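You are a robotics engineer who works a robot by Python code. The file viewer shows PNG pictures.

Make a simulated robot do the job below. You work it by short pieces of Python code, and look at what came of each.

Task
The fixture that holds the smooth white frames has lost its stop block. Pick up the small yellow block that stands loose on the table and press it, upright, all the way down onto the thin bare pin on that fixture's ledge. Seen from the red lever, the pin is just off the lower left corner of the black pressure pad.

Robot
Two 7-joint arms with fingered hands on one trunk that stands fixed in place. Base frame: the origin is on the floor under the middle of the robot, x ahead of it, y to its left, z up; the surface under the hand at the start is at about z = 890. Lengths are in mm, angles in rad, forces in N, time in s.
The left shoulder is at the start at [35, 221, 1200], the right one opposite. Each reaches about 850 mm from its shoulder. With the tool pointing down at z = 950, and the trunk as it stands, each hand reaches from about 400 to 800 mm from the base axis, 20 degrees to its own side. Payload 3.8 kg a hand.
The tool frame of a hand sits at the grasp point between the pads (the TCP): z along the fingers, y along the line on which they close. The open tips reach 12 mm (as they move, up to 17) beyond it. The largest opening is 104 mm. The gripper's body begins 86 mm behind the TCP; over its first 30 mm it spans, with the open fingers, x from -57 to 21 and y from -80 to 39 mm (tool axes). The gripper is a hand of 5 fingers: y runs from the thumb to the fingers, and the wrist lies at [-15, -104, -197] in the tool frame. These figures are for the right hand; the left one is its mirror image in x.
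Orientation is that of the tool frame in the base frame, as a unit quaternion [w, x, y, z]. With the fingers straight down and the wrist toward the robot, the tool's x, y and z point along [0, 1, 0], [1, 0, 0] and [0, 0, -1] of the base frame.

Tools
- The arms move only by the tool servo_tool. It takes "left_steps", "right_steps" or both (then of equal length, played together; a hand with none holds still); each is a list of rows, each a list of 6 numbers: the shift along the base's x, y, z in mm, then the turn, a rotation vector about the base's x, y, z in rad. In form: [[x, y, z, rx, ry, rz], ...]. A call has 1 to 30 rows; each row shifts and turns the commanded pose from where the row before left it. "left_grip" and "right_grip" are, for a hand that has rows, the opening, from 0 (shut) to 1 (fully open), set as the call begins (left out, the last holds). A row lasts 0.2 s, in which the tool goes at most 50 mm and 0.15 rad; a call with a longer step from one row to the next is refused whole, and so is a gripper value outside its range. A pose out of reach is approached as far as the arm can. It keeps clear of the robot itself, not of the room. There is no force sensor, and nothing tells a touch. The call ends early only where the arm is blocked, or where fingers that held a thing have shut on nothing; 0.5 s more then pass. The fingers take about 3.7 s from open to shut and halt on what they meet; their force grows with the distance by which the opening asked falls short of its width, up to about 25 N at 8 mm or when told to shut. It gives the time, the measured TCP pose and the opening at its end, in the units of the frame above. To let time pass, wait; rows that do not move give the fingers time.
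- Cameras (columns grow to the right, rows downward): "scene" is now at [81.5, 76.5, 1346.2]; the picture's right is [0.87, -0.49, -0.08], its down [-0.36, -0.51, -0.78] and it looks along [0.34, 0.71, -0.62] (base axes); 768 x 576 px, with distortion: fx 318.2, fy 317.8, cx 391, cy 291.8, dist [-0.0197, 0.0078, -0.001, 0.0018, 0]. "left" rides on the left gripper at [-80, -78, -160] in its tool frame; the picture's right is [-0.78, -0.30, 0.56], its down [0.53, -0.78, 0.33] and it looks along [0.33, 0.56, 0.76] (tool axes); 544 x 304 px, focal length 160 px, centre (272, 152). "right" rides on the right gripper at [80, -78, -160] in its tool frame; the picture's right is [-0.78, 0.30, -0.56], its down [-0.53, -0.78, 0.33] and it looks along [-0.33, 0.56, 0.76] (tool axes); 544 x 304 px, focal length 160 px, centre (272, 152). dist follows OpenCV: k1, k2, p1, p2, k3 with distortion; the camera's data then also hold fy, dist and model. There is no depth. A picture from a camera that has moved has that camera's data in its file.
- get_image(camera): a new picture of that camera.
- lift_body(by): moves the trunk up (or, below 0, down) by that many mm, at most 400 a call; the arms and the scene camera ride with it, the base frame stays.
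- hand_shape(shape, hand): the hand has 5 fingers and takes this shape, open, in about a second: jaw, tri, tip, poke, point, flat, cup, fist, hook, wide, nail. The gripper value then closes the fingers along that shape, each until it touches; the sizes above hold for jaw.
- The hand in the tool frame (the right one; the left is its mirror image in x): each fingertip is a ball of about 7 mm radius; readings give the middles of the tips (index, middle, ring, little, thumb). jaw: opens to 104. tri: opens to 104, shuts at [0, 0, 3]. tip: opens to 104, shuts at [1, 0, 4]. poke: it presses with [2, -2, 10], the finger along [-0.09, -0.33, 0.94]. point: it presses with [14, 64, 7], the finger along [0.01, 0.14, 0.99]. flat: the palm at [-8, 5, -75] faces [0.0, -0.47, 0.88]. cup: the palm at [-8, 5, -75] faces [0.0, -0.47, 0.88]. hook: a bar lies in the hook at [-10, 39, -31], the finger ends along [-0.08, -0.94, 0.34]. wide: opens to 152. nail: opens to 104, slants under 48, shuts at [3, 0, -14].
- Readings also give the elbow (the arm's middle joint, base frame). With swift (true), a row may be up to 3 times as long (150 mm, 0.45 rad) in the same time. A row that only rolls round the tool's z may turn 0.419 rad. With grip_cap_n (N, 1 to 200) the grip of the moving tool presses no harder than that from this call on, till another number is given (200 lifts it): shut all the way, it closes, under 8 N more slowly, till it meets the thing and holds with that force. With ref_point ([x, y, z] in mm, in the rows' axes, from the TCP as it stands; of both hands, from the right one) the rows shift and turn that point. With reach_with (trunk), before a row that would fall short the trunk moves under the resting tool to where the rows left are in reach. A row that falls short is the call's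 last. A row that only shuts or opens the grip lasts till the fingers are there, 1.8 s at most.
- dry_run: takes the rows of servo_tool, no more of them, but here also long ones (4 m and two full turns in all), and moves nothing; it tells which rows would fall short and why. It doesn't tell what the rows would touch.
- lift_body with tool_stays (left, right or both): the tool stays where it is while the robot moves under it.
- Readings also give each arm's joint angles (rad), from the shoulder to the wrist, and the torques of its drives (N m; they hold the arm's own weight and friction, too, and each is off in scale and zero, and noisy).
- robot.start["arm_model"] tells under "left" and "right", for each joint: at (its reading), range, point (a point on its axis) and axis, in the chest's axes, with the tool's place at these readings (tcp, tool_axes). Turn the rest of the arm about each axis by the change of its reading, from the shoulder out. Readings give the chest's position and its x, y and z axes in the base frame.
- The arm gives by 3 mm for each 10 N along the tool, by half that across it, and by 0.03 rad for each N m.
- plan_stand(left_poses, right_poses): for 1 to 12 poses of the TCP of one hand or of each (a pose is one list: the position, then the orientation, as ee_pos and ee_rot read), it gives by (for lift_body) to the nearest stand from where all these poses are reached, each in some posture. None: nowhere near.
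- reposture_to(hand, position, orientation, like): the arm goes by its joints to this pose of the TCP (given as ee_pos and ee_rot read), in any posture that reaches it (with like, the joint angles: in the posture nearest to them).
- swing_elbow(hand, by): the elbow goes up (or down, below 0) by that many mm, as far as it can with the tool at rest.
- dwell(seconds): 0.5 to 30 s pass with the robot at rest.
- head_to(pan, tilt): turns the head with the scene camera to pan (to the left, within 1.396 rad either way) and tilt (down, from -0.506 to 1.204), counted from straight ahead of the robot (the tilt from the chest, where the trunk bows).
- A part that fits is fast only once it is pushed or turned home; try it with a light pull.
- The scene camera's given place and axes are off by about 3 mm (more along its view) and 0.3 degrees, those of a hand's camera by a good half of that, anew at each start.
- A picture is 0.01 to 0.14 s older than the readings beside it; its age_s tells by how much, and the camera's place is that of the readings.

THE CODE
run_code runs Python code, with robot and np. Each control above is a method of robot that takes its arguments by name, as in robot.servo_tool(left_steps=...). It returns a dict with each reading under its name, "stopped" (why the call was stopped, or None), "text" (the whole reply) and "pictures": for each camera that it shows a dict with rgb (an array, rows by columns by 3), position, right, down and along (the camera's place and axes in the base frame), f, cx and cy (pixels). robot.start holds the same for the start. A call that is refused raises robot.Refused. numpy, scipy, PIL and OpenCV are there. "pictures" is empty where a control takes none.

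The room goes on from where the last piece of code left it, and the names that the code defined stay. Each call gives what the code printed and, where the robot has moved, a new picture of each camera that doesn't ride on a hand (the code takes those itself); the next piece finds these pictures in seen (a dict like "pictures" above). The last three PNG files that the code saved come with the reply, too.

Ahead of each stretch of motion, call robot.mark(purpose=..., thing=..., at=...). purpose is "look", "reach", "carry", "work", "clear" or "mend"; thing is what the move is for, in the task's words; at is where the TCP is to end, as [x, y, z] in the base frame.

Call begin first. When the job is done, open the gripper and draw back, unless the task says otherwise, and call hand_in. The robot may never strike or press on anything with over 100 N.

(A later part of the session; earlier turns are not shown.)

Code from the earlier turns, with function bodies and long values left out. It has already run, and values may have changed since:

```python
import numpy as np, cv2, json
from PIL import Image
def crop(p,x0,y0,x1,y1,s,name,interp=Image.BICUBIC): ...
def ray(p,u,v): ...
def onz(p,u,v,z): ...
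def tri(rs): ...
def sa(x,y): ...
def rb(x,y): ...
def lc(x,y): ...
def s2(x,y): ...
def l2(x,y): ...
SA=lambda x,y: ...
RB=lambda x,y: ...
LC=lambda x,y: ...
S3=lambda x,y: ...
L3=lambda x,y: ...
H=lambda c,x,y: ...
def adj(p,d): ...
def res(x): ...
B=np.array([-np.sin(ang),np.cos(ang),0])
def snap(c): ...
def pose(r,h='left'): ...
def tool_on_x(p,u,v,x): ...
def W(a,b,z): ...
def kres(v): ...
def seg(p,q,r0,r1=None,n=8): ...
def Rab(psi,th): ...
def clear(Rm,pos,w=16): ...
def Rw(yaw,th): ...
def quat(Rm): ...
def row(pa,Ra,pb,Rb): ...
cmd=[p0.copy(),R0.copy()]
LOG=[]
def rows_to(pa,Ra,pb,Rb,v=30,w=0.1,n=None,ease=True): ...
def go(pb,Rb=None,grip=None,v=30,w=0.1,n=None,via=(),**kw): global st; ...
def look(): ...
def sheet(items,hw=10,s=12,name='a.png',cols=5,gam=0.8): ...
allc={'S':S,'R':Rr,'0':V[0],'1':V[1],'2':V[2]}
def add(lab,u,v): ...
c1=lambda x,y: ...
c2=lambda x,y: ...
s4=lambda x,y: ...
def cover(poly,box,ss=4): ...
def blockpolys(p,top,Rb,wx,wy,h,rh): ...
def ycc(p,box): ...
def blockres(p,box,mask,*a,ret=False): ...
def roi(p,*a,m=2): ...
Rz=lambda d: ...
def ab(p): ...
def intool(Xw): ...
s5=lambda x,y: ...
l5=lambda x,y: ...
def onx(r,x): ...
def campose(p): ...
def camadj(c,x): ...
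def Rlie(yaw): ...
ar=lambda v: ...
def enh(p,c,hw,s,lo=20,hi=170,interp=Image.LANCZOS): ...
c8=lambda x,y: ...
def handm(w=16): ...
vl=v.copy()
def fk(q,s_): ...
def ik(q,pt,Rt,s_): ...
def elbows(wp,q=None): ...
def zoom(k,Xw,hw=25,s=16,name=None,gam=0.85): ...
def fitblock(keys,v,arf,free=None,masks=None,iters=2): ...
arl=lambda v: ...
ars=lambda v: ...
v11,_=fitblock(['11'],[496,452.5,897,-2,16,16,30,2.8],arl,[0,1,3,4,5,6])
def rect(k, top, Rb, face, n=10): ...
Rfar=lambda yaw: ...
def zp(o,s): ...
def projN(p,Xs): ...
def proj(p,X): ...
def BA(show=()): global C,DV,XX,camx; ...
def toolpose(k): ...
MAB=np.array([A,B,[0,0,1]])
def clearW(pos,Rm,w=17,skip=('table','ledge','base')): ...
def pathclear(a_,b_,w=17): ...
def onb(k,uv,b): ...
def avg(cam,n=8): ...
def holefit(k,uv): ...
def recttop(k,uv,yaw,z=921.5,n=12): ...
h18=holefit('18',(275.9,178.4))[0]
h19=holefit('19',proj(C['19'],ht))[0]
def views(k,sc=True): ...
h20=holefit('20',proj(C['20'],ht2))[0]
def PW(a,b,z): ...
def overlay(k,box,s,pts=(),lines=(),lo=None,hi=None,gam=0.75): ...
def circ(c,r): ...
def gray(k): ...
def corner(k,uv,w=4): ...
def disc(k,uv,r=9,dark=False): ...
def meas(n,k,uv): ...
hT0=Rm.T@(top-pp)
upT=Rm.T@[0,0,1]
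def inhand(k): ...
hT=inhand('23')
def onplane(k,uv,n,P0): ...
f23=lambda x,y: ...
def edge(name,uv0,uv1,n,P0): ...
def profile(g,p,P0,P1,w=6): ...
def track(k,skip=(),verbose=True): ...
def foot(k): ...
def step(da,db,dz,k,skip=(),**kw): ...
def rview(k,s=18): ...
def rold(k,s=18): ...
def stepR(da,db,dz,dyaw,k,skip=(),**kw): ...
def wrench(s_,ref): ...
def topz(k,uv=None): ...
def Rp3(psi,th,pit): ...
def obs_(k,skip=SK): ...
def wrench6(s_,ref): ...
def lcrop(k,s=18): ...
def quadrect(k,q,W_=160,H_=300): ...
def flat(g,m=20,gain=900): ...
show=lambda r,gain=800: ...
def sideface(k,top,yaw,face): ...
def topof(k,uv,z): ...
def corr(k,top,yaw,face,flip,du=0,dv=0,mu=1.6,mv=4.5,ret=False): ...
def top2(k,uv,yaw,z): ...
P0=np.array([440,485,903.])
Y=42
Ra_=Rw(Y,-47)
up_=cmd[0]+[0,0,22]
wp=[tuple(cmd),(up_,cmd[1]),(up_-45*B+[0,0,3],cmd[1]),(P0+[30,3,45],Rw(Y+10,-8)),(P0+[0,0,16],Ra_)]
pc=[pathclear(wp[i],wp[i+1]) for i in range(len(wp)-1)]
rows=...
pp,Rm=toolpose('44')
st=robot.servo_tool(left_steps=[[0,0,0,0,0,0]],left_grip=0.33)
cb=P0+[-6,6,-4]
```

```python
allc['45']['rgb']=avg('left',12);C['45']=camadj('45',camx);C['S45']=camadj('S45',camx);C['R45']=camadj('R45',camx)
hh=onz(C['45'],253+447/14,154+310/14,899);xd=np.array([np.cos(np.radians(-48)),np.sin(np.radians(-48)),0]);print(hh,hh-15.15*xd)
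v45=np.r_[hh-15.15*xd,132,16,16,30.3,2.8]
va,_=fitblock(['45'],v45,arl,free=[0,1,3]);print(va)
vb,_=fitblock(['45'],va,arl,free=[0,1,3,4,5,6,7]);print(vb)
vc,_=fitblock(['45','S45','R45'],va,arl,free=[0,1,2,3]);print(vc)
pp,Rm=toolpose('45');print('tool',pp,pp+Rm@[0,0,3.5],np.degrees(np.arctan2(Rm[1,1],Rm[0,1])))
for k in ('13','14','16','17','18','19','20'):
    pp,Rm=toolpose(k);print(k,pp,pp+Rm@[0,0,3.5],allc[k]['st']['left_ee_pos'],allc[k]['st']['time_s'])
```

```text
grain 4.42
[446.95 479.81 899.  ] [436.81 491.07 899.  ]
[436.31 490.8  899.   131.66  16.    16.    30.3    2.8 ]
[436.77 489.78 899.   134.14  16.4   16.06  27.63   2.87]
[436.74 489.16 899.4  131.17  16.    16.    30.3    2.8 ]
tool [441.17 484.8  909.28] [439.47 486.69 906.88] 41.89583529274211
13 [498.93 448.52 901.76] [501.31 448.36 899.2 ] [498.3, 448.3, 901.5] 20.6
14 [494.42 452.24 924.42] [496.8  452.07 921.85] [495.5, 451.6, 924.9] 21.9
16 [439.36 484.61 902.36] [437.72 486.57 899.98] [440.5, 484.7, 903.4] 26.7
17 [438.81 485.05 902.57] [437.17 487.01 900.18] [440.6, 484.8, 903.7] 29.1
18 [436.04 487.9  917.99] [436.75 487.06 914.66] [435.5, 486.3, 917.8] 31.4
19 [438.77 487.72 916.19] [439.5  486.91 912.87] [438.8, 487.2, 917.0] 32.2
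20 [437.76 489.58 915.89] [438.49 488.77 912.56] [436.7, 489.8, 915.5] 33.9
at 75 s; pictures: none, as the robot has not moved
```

```python
Y=41.6;cb=np.array([436.4,490.6,899.]);xd=np.array([np.cos(np.radians(Y-90)),np.sin(np.radians(Y-90)),0])
Rb_=Rw(Y,44);pin_=cb+2*xd+[0,0,0.5];tgb=pin_-Rb_@[0,0,3.5]
mid=(pin_+[0,0,10]-Rw(Y,0)@[0,0,3.5],Rw(Y,0))
print(clear(MAB@Rb_,ab(tgb+Rb_@[0,0,4]),33)['table'],tgb)
robot.mark(purpose="mend",thing="yellow block: grip it from its other end",at=[float(x) for x in tgb])
go(tgb+[0,0,3],Rb_,via=[mid],w=0.125)
views('46');allc['46']['rgb']=avg('left',10);C['46']=camadj('46',camx)
v46,_=fitblock(['46'],np.r_[cb,Y-90,16,16,30.3,2.8],arl,free=[0,1,3]);print(v46)
pp,Rm=toolpose('46');print('pinch',pp+Rm@[0,0,3.5],'want',pin_)
zoom('46',cb,30,14,'a.png');zoom('S46',cb,25,16,'b.png');allc['R46']['rgb']=avg('right',6);zoom('R46',cb,25,16,'c.png')
```

```text
1.6403300998307486 [436.11 490.92 902.02]
stopped None t 77.8 pos [437.7 489.  905.8] err [ 1.59 -1.92  0.78] roterr deg [-0.17  0.01 -0.07] w 33.1
 tips [-0.3, 24.0, 4.1] [-1.2, -26.3, 3.2] q [-0.251, 0.501, 0.506, 1.543, 1.161, -0.733, 0.26] tau [4.07, 11.14, 5.41, 5.74, 0.39, 0.69, 0.04] elbow [-22.8, 374.9, 1072.8] chest [-25.4, -0.1, 1318.3]
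grain 5.89
cam-derived pos [436.63 490.25 907.67] err [ 0.51 -0.67  2.66] pinch [438.24 488.43 905.16]
grain 4.93
[436.46 488.34 899.   -49.85  16.    16.    30.3    2.8 ]
pinch [438.24 488.43 905.16] want [437.73 489.1  899.5 ]
46 origin 245 155 scale 14
S46 origin 427 320 scale 16
grain 4.02
R46 origin 1 93 scale 16
at 78 s; pictures: scene, a.png, b.png, c.png
```

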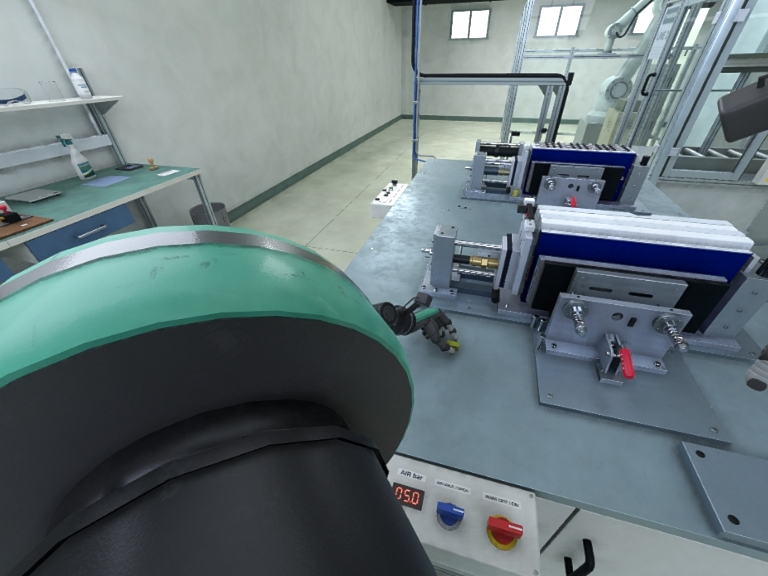

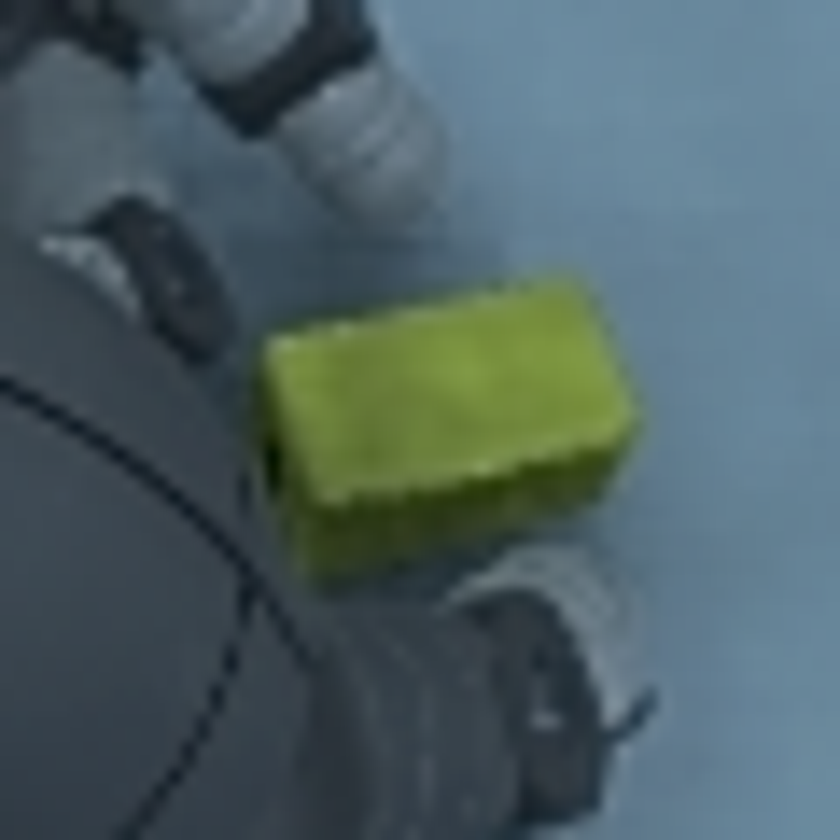

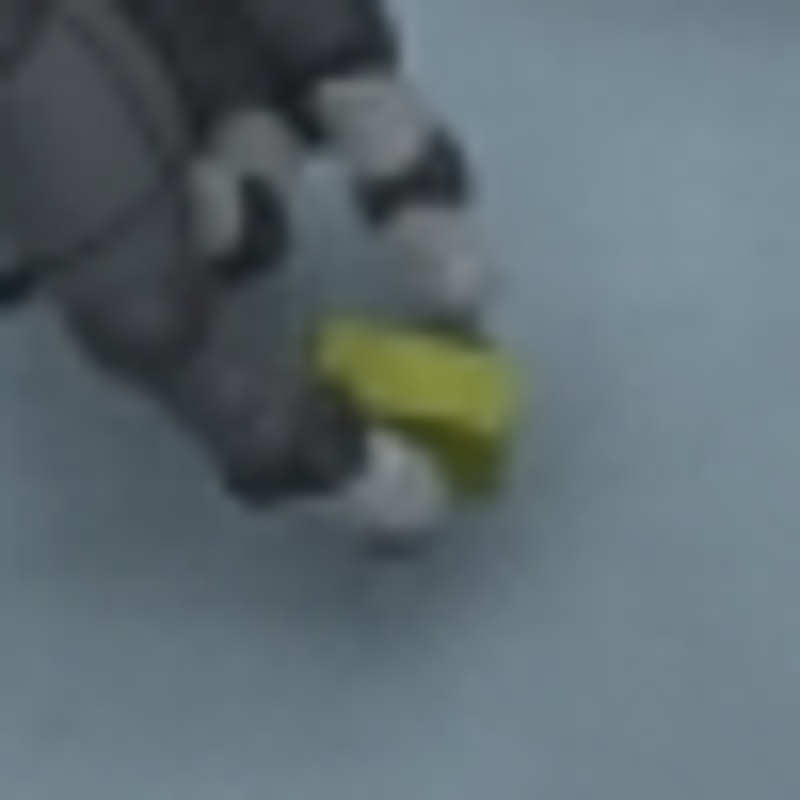

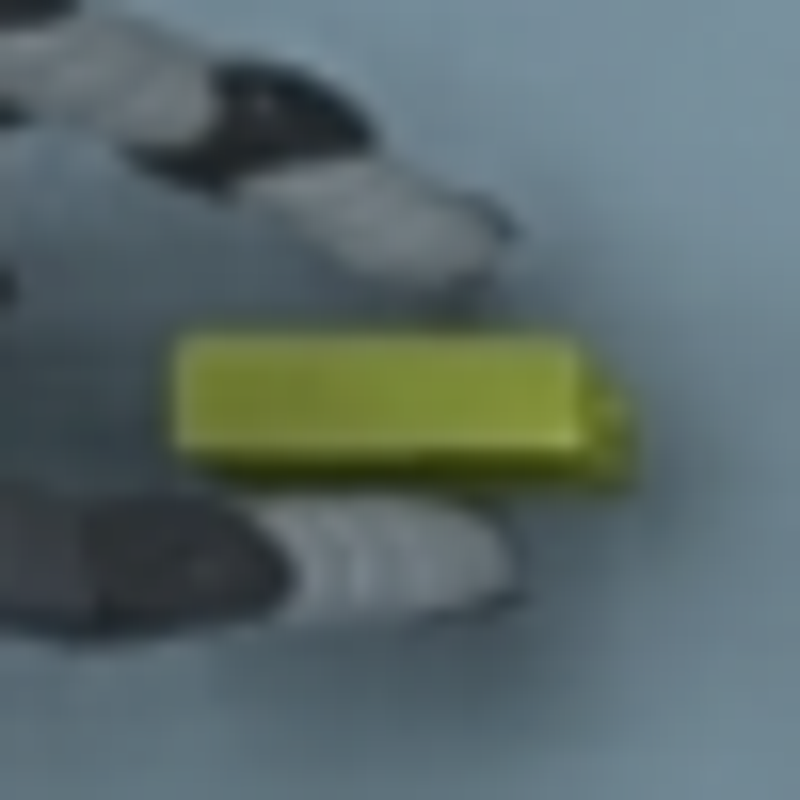

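```python
tg=cmd[0]+[-0.6,0,-3.8]
robot.mark(purpose="mend",thing="yellow block: grip it lying",at=[float(x) for x in tg])
go(tg,n=1)
st=robot.servo_tool(left_steps=[[0,0,0,0,0,0]],left_grip=0.0,grip_cap_n=8);LOG.append(st);print(st['stopped'],st['time_s'],st['left_grip_width'],st['left_fingertips'][0],st['left_fingertips'][4],st['left_ee_pos'])
views('47');allc['R47']['rgb']=avg('right',6);allc['S47']['rgb']=avg('scene',3)
im=Image.new('RGB',(1300,650));im.paste(lcrop('13'),(0,0));im.paste(lcrop('47'),(650,0));im.save('a.png')
zoom('S47',cb,25,16,'b.png');zoom('R47',cb,25,16,'c.png')
```

```text
stopped None t 78.5 pos [435.9 488.5 901.6] err [ 0.39 -2.42  0.38] roterr deg [-0.07 -0.04 -0.04] w 33.0
 tips [-0.3, 24.0, 4.1] [-1.2, -26.3, 3.2] q [-0.25, 0.496, 0.503, 1.534, 1.162, -0.728, 0.25] tau [3.88, 11.2, 5.3, 5.56, 0.27, 0.67, 0.11] elbow [-24.8, 374.5, 1073.7] chest [-25.3, -0.2, 1318.3]
None 80.2 13.9 [-1.0, 13.2, 3.8] [-0.2, -15.0, 3.1] [436.0, 488.8, 901.6]
grain 3.93
cam-derived pos [435.78 488.1  902.32] err [ 0.27 -2.82  1.1 ] pinch [437.39 486.27 899.81]
grain 5.37
grain 0.55
S47 origin 427 320 scale 16
R47 origin 0 93 scale 16
at 80 s; pictures: scene, a.png, b.png, c.png
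```

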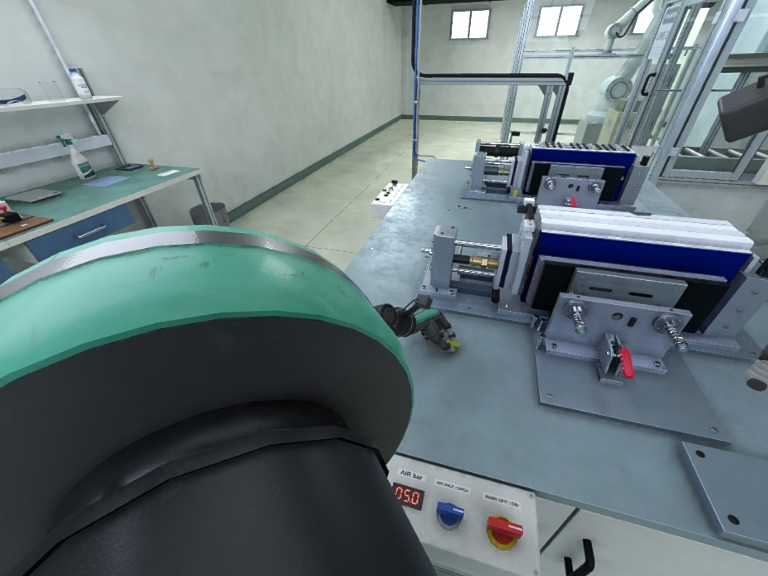

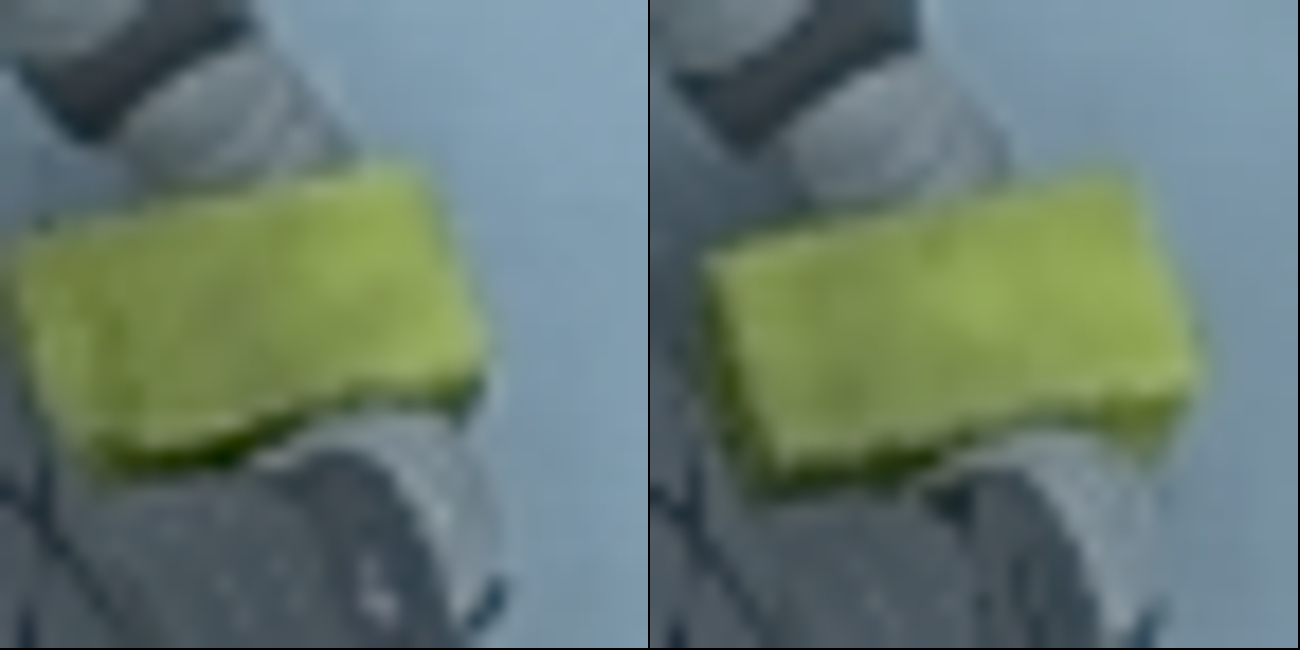

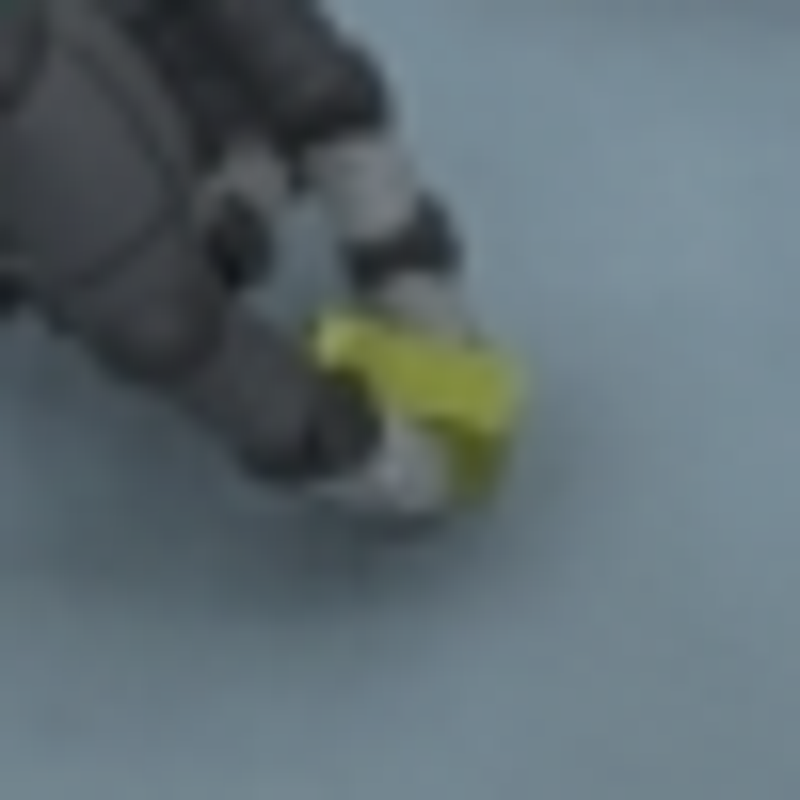

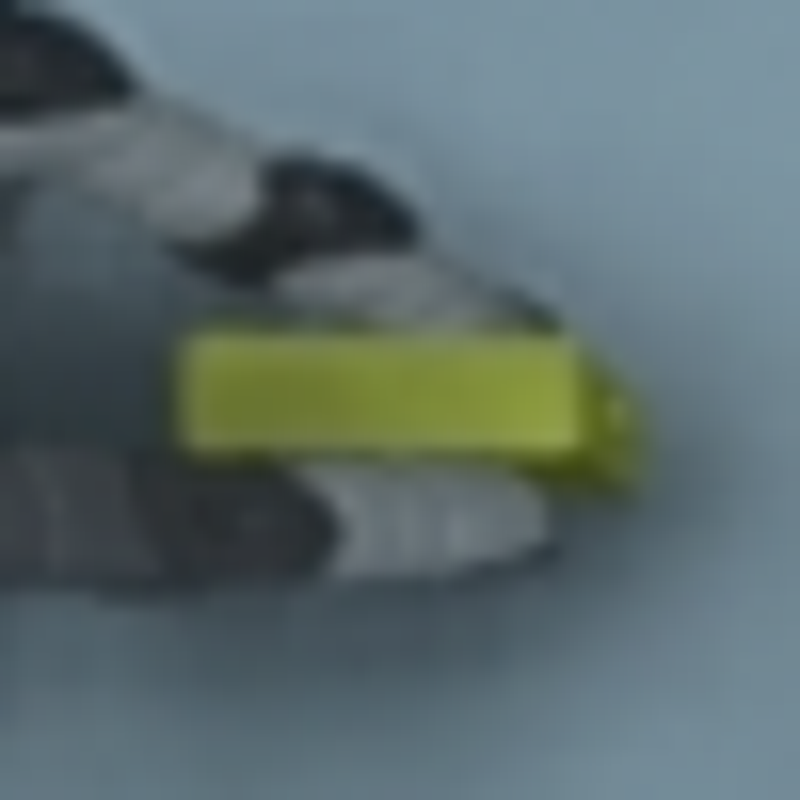

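```python
pc_=cmd[0]+Rb_@[0,0,3.5]
Rc_=Rw(Y,-46.5);Pn=lambda z,th:(np.r_[pc_[:2],z]-Rw(Y,th)@[0,0,3.5],Rw(Y,th))
robot.mark(purpose="mend",thing="yellow block: stand it up on its other end",at=[float(x) for x in Pn(904,-46.5)[0]])
go(*Pn(910,-46.5),via=[Pn(908,38),Pn(917,0)],w=0.125,v=6)
views('48');allc['R48']['rgb']=avg('right',6);allc['S48']['rgb']=avg('scene',3)
im=Image.new('RGB',(1950,650));im.paste(lcrop('16'),(0,0));im.paste(lcrop('47'),(650,0));im.paste(lcrop('48'),(1300,0));im.save('a.png')
im=Image.new('RGB',(1600,800));im.paste(zoom('S17',cb+[0,0,8],25,16),(0,0));im.paste(zoom('S48',cb+[0,0,8],25,16),(800,0));im.save('b.png')
im=Image.new('RGB',(1600,800));im.paste(zoom('R17',cb+[0,0,8],25,16),(0,0));im.paste(zoom('R48',cb+[0,0,8],25,16),(800,0));im.save('c.png')
```

```text
stopped None t 83.6 pos [439.9 484.1 913.8] err [ 1.09 -3.11  1.39] roterr deg [ 0.16 -0.13  0.15] w 13.9
 tips [-1.0, 13.2, 3.8] [-0.2, -15.0, 3.1] q [0.377, 0.599, -0.429, 1.388, -0.302, -1.682, 0.642] tau [10.7, 6.83, 4.83, 4.2, -1.02, -0.14, 0.16] elbow [127.8, 374.1, 1097.1] chest [-24.8, -0.5, 1318.0]
grain 1.73
cam-derived pos [439.28 485.31 914.15] err [ 0.47 -1.9   1.74] pinch [437.6  487.21 911.74]
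grain 4.61
grain 0.55
S17 origin 427 318 scale 16
S48 origin 427 318 scale 16
R17 origin -2 91 scale 16
R48 origin -2 91 scale 16
at 84 s; pictures: scene, a.png, b.png, c.png
```

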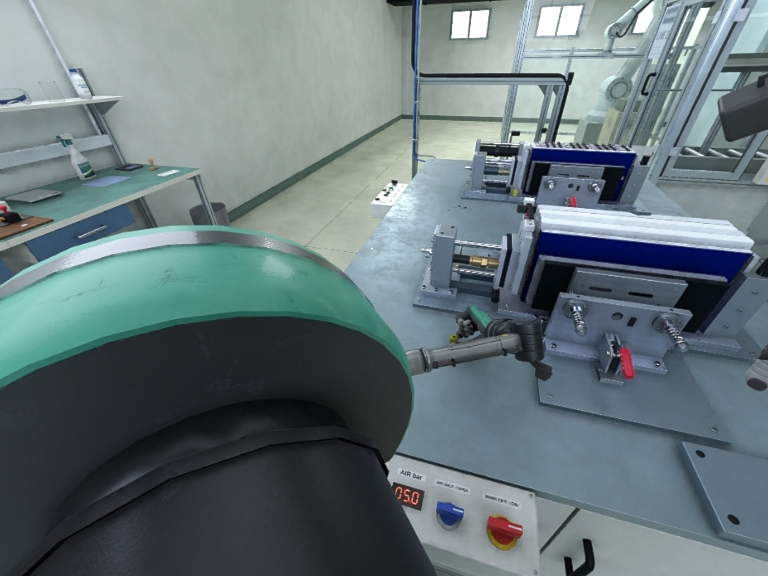

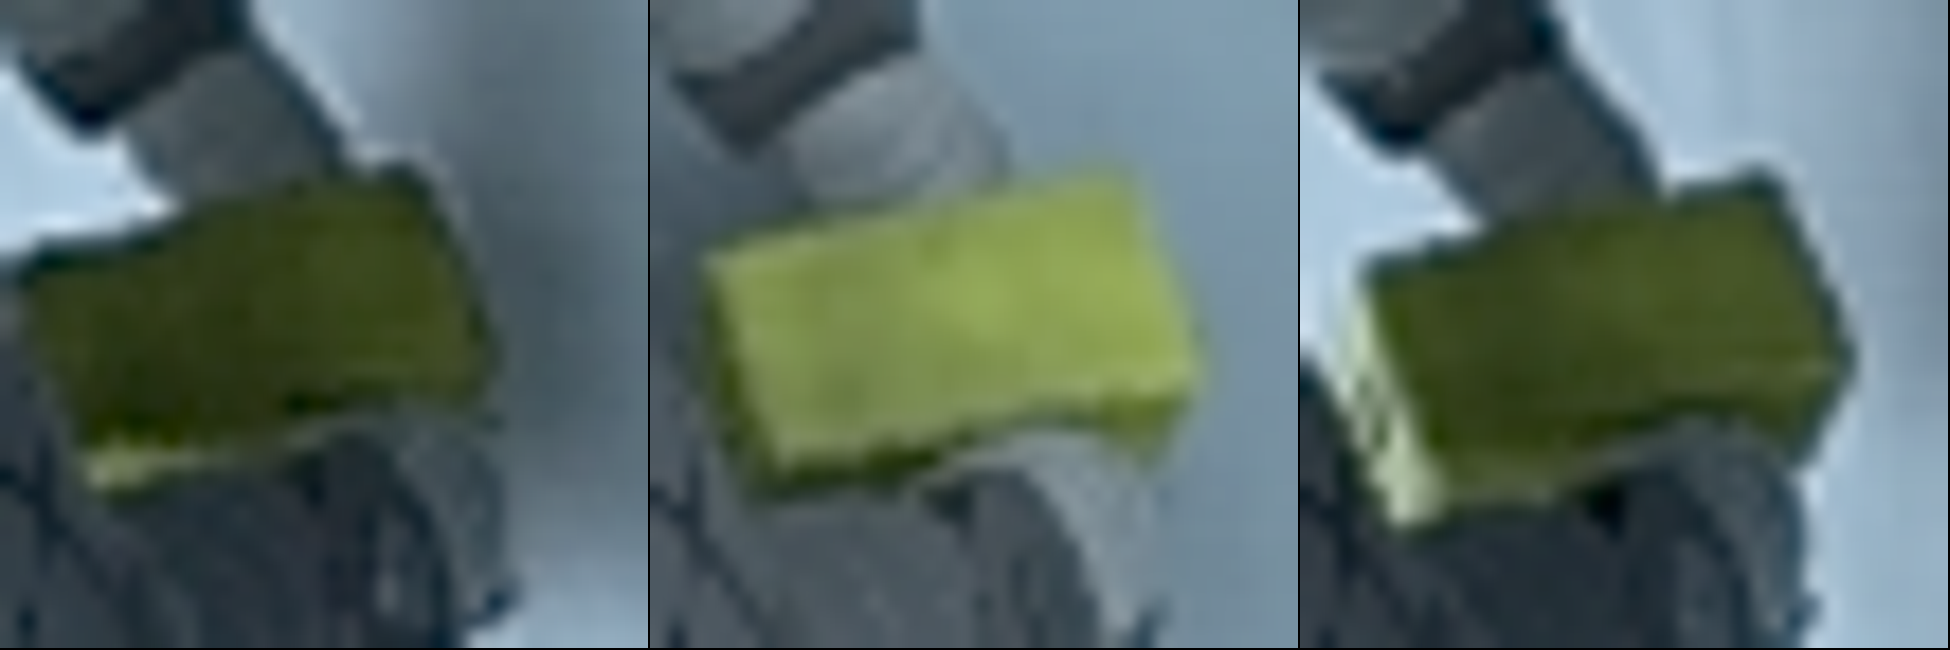

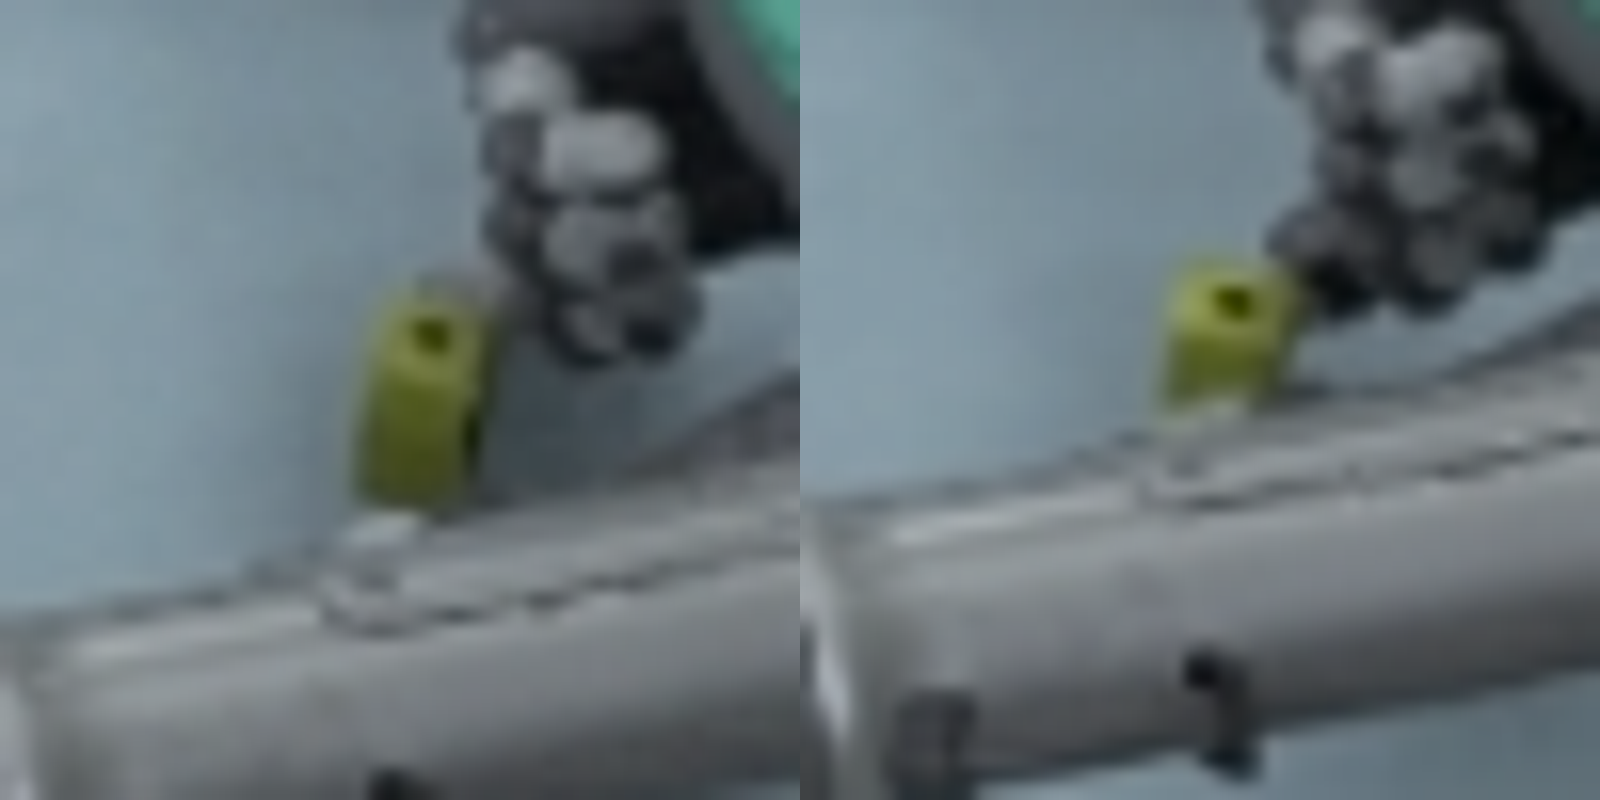

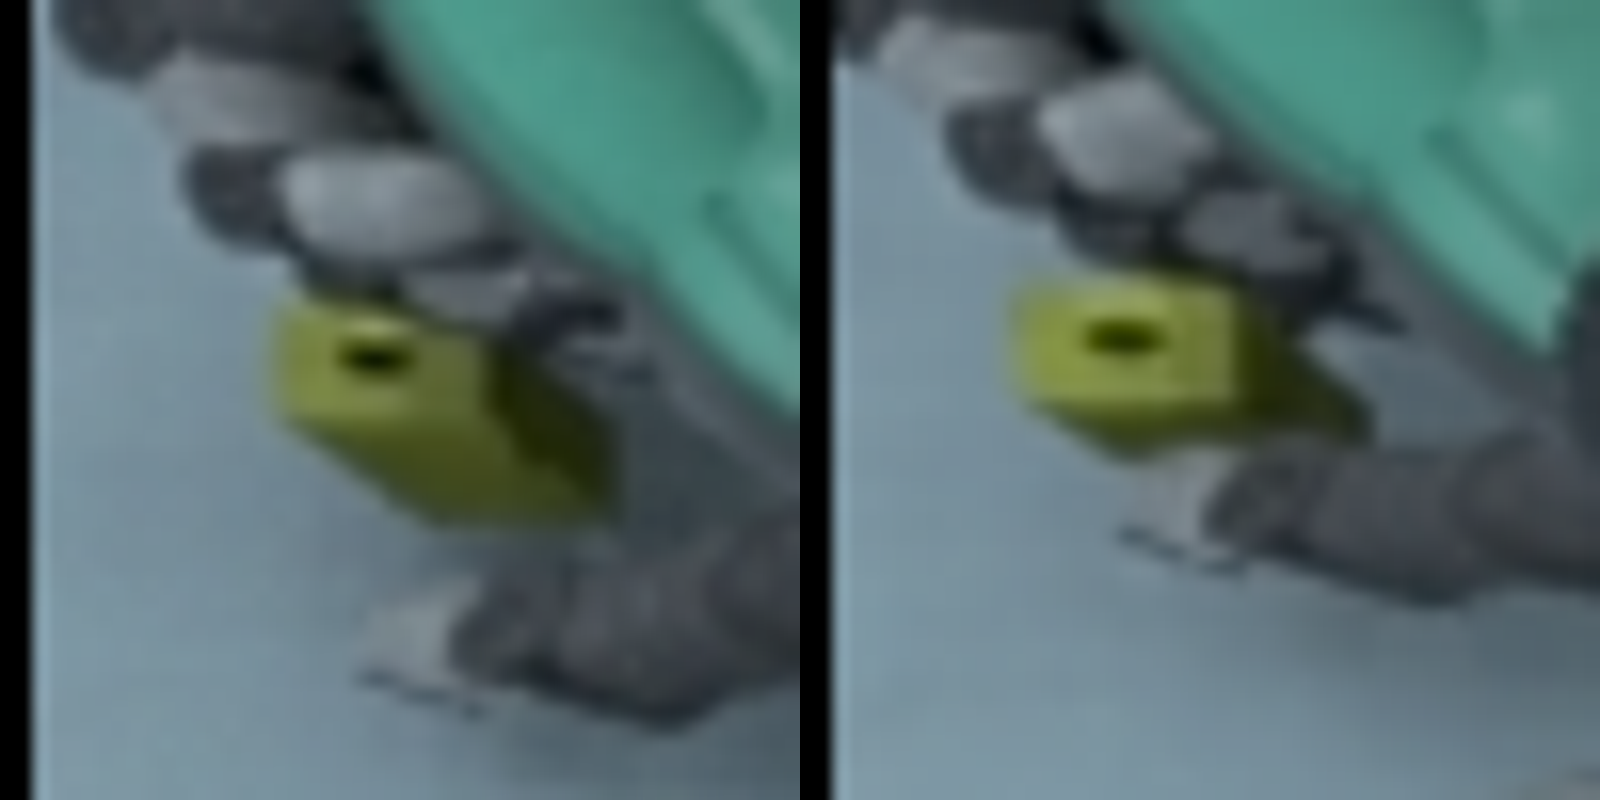

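```python
tg=cmd[0]+[0,0,-7.5]
robot.mark(purpose="mend",thing="yellow block: set it down upright",at=[float(x) for x in tg])
go(tg,n=2)
st=robot.servo_tool(left_steps=[[0,0,0,0,0,0]],left_grip=0.33);LOG.append(st);print(st['stopped'],st['time_s'],st['left_grip_width'])
views('49');allc['49']['rgb']=avg('left',10);allc['R49']['rgb']=avg('right',8);allc['S49']['rgb']=avg('scene',3)
for k in('49','R49','S49'): C[k]=camadj(k,camx)
v49,_=fitblock(['49'],np.r_[437.6,487.2,921.3,Y,16,16,30.3,2.8],ars,free=[0,1,3]);print(v49)
v49b,_=fitblock(['49','S49','R49'],v49,ars,free=[0,1,2,3]);print(v49b)
zoom('49',cb+[0,0,8],30,14,'a.png')
im=Image.new('RGB',(1600,800));im.paste(zoom('S17',cb+[0,0,8],25,16),(0,0));im.paste(zoom('S49',cb+[0,0,8],25,16),(800,0));im.save('b.png')
im=Image.new('RGB',(1600,800));im.paste(zoom('R17',cb+[0,0,8],25,16),(0,0));im.paste(zoom('R49',cb+[0,0,8],25,16),(800,0));im.save('c.png')
```

```text
stopped None t 84.3 pos [440.5 485.2 906.3] err [ 1.69 -2.01  1.39] roterr deg [ 0.   -0.   -0.05] w 13.9
 tips [-1.0, 13.2, 3.8] [-0.2, -15.0, 3.1] q [0.377, 0.59, -0.435, 1.367, -0.307, -1.667, 0.651] tau [10.81, 7.01, 5.15, 4.58, -1.01, 0.05, 0.16] elbow [128.8, 373.4, 1093.4] chest [-25.0, -0.3, 1318.0]
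None 86.0 34.8
grain 2.4
cam-derived pos [438.9  483.45 905.79] err [ 0.09 -3.76  0.88] pinch [437.22 485.34 903.38]
grain 4.0
grain 4.99
grain 0.55
[438.31 480.75 921.3   36.27  16.    16.    30.3    2.8 ]
[436.41 486.88 919.72  40.41  16.    16.    30.3    2.8 ]
49 origin 244 152 scale 14
S17 origin 427 318 scale 16
S49 origin 427 318 scale 16
R17 origin -2 91 scale 16
R49 origin -2 91 scale 16
at 86 s; pictures: scene, a.png, b.png, c.png
```

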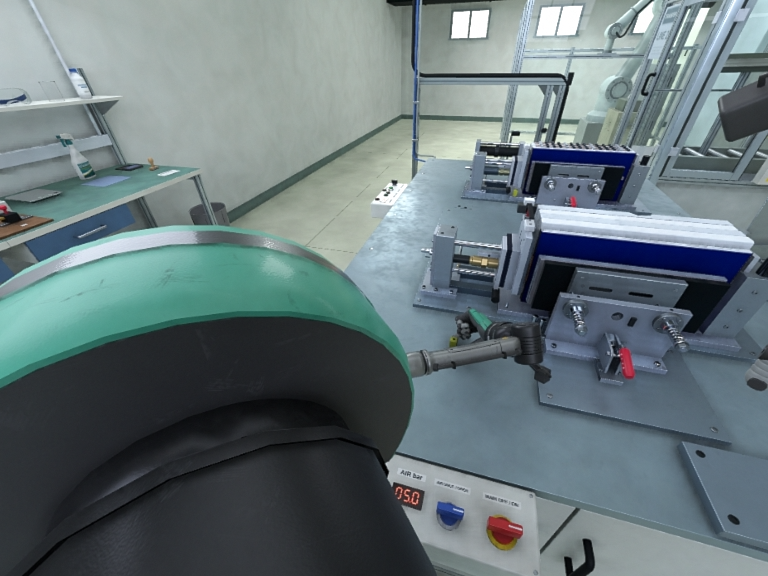

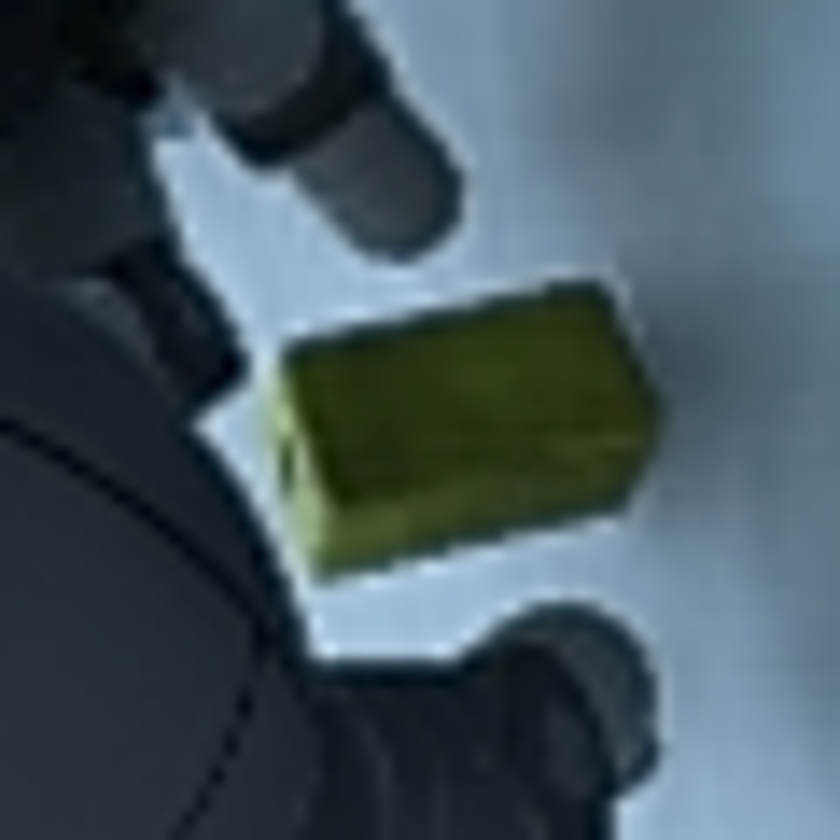

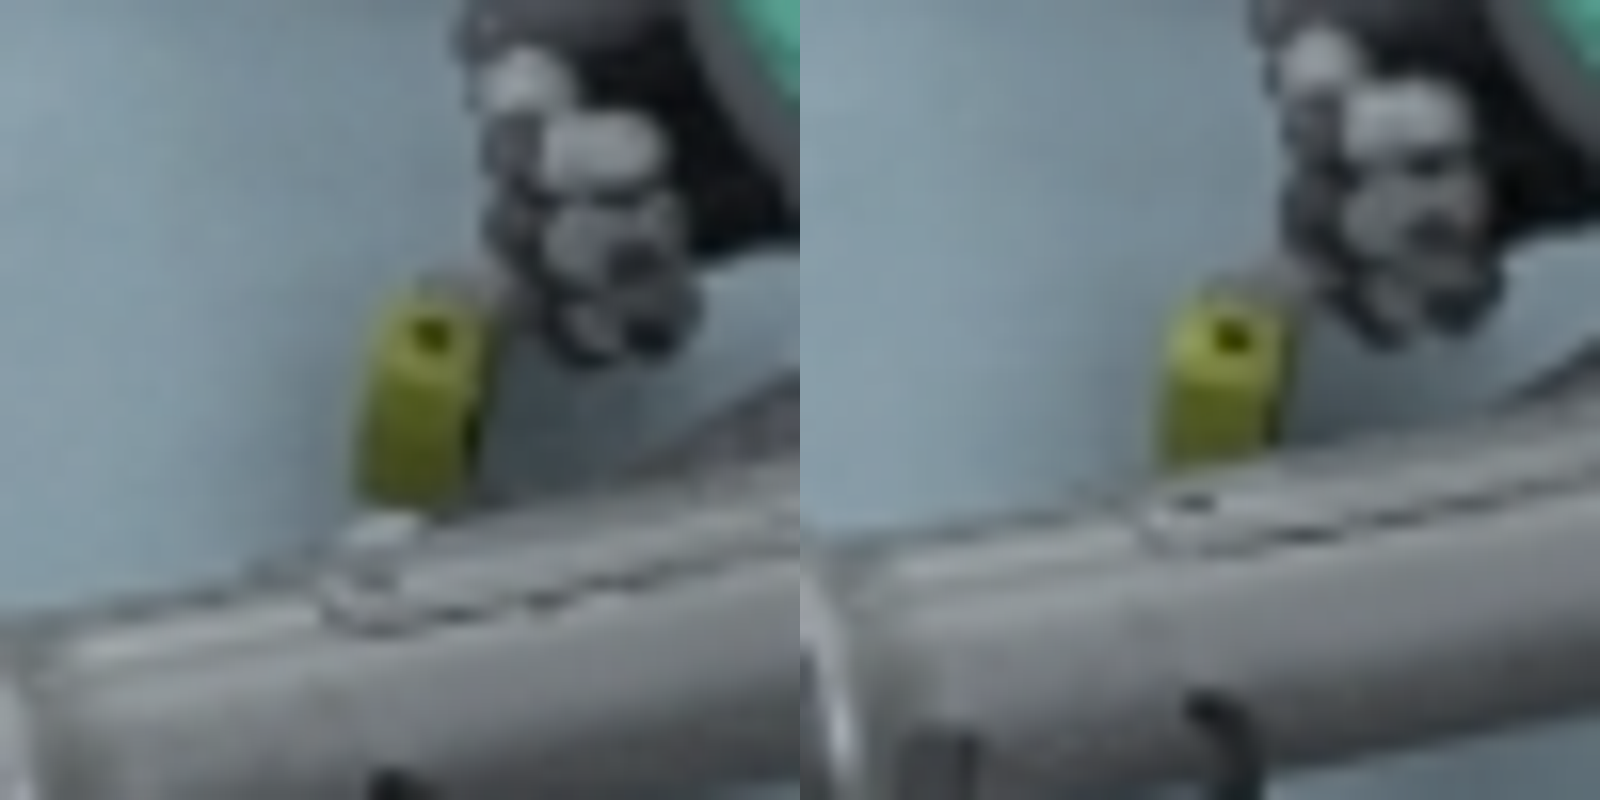

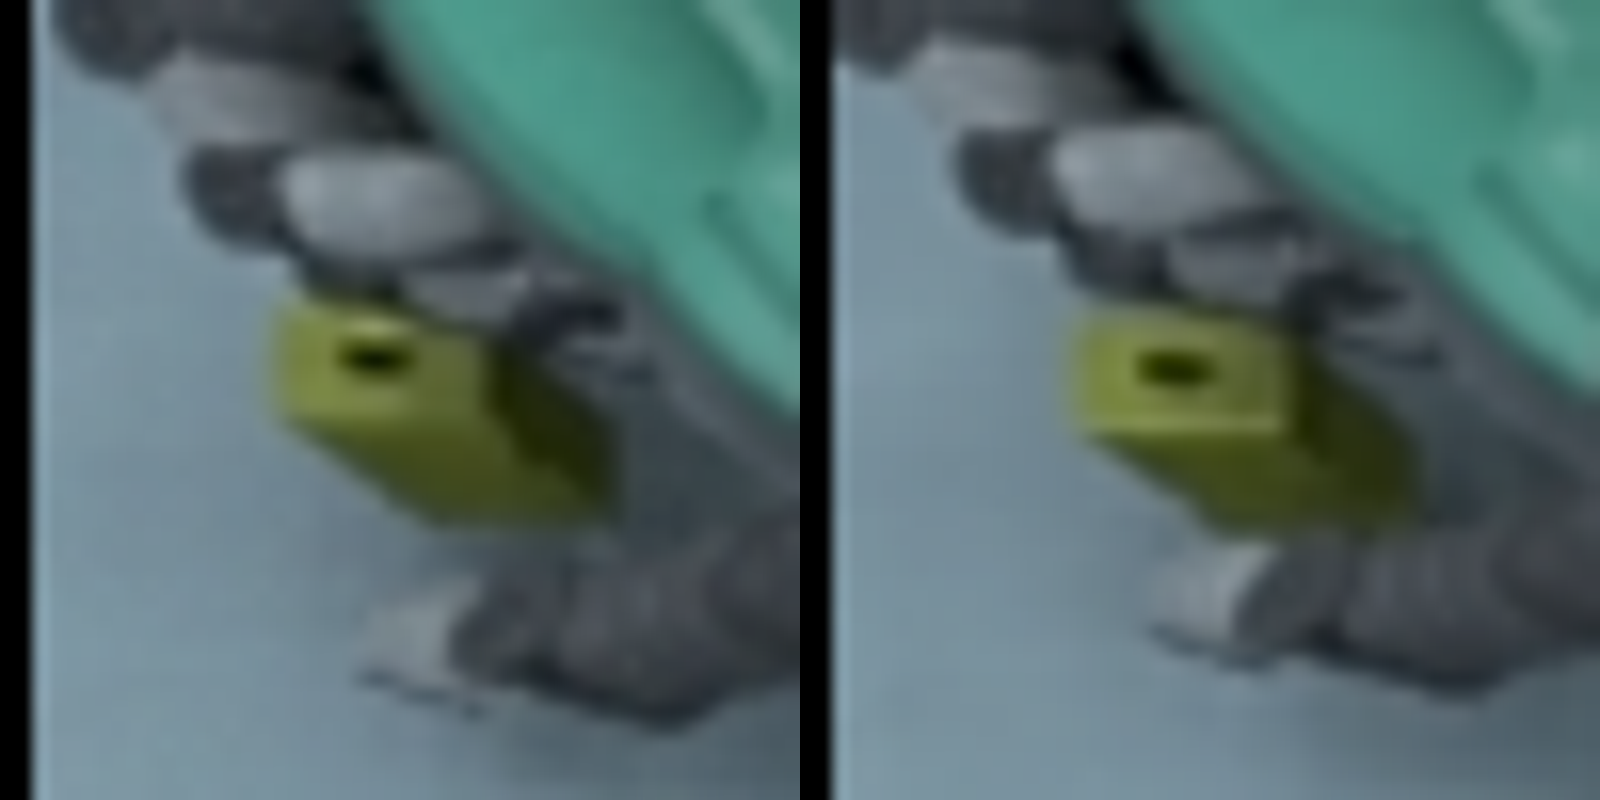

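```python
Rg2=Rw(41,18);tg=np.array([436.2,490.0,915.8])
robot.mark(purpose="reach",thing="small yellow block",at=[float(x) for x in tg])
go(tg,Rg2,via=[Pn(911,-25)],w=0.125)
views('50');allc['50']['rgb']=avg('left',12);allc['R50']['rgb']=avg('right',8);allc['S50']['rgb']=avg('scene',3)
for k in('50','R50','S50'): C[k]=camadj(k,camx)
print('inhand',inhand('50'),'19',inhand('19'),'20',inhand('20'),hT0,hT)
for k in ('18','19','20','50'): print(k,holefit(k,{'18':h18,'19':h19,'20':h20,'50':h20}[k]))
im=Image.new('RGB',(1950,650));im.paste(lcrop('4'),(0,0));im.paste(lcrop('19'),(650,0));im.paste(lcrop('50'),(1300,0));im.save('a.png')
im=Image.new('RGB',(1600,800));im.paste(zoom('S19',cb+[0,0,8],25,16),(0,0));im.paste(zoom('S50',cb+[0,0,8],25,16),(800,0));im.save('b.png')
im=Image.new('RGB',(1600,800));im.paste(zoom('R19',cb+[0,0,8],25,16),(0,0));im.paste(zoom('R50',cb+[0,0,8],25,16),(800,0));im.save('c.png')
```

```text
stopped None t 88.6 pos [437.4 488.5 916.7] err [ 1.2 -1.5  0.9] roterr deg [-0.32 -0.05  0.15] w 34.8
 tips [0.3, 24.6, 3.8] [-0.3, -25.4, 2.6] q [-0.218, 0.628, 0.346, 1.731, 0.555, -0.976, 0.677] tau [4.76, 10.21, 5.98, 5.51, -0.19, 0.89, 0.07] elbow [-10.9, 401.3, 1088.9] chest [-25.6, -0.1, 1318.3]
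grain 4.95
cam-derived pos [436.73 488.12 917.29] err [ 0.53 -1.88  1.49] pinch [437.44 487.28 913.97]
grain 4.06
grain 2.19
grain 0.55
inhand [-3.56 -1.42 -4.5 ] 19 [-1.39 -0.47 -5.21] 20 [-3.31 -0.83 -4.58] [-3.31 -0.84 -4.58] [-3.51 -0.71 -4.51]
18 (array([275.83, 178.38]), np.float64(12.587602783048704), np.float64(0.1096774193548387))
19 (array([274.86, 180.58]), np.float64(11.960582171012735), np.float64(0.20824742268041235))
20 (array([276.52, 180.18]), np.float64(11.92156862745098), np.float64(0.22545454545454546))
50 (array([276.88, 180.53]), np.float64(11.893105629348513), np.float64(0.18709677419354837))
S19 origin 427 318 scale 16
S50 origin 427 318 scale 16
R19 origin 0 90 scale 16
R50 origin -1 91 scale 16
at 89 s; pictures: scene, a.png, b.png, c.png
```

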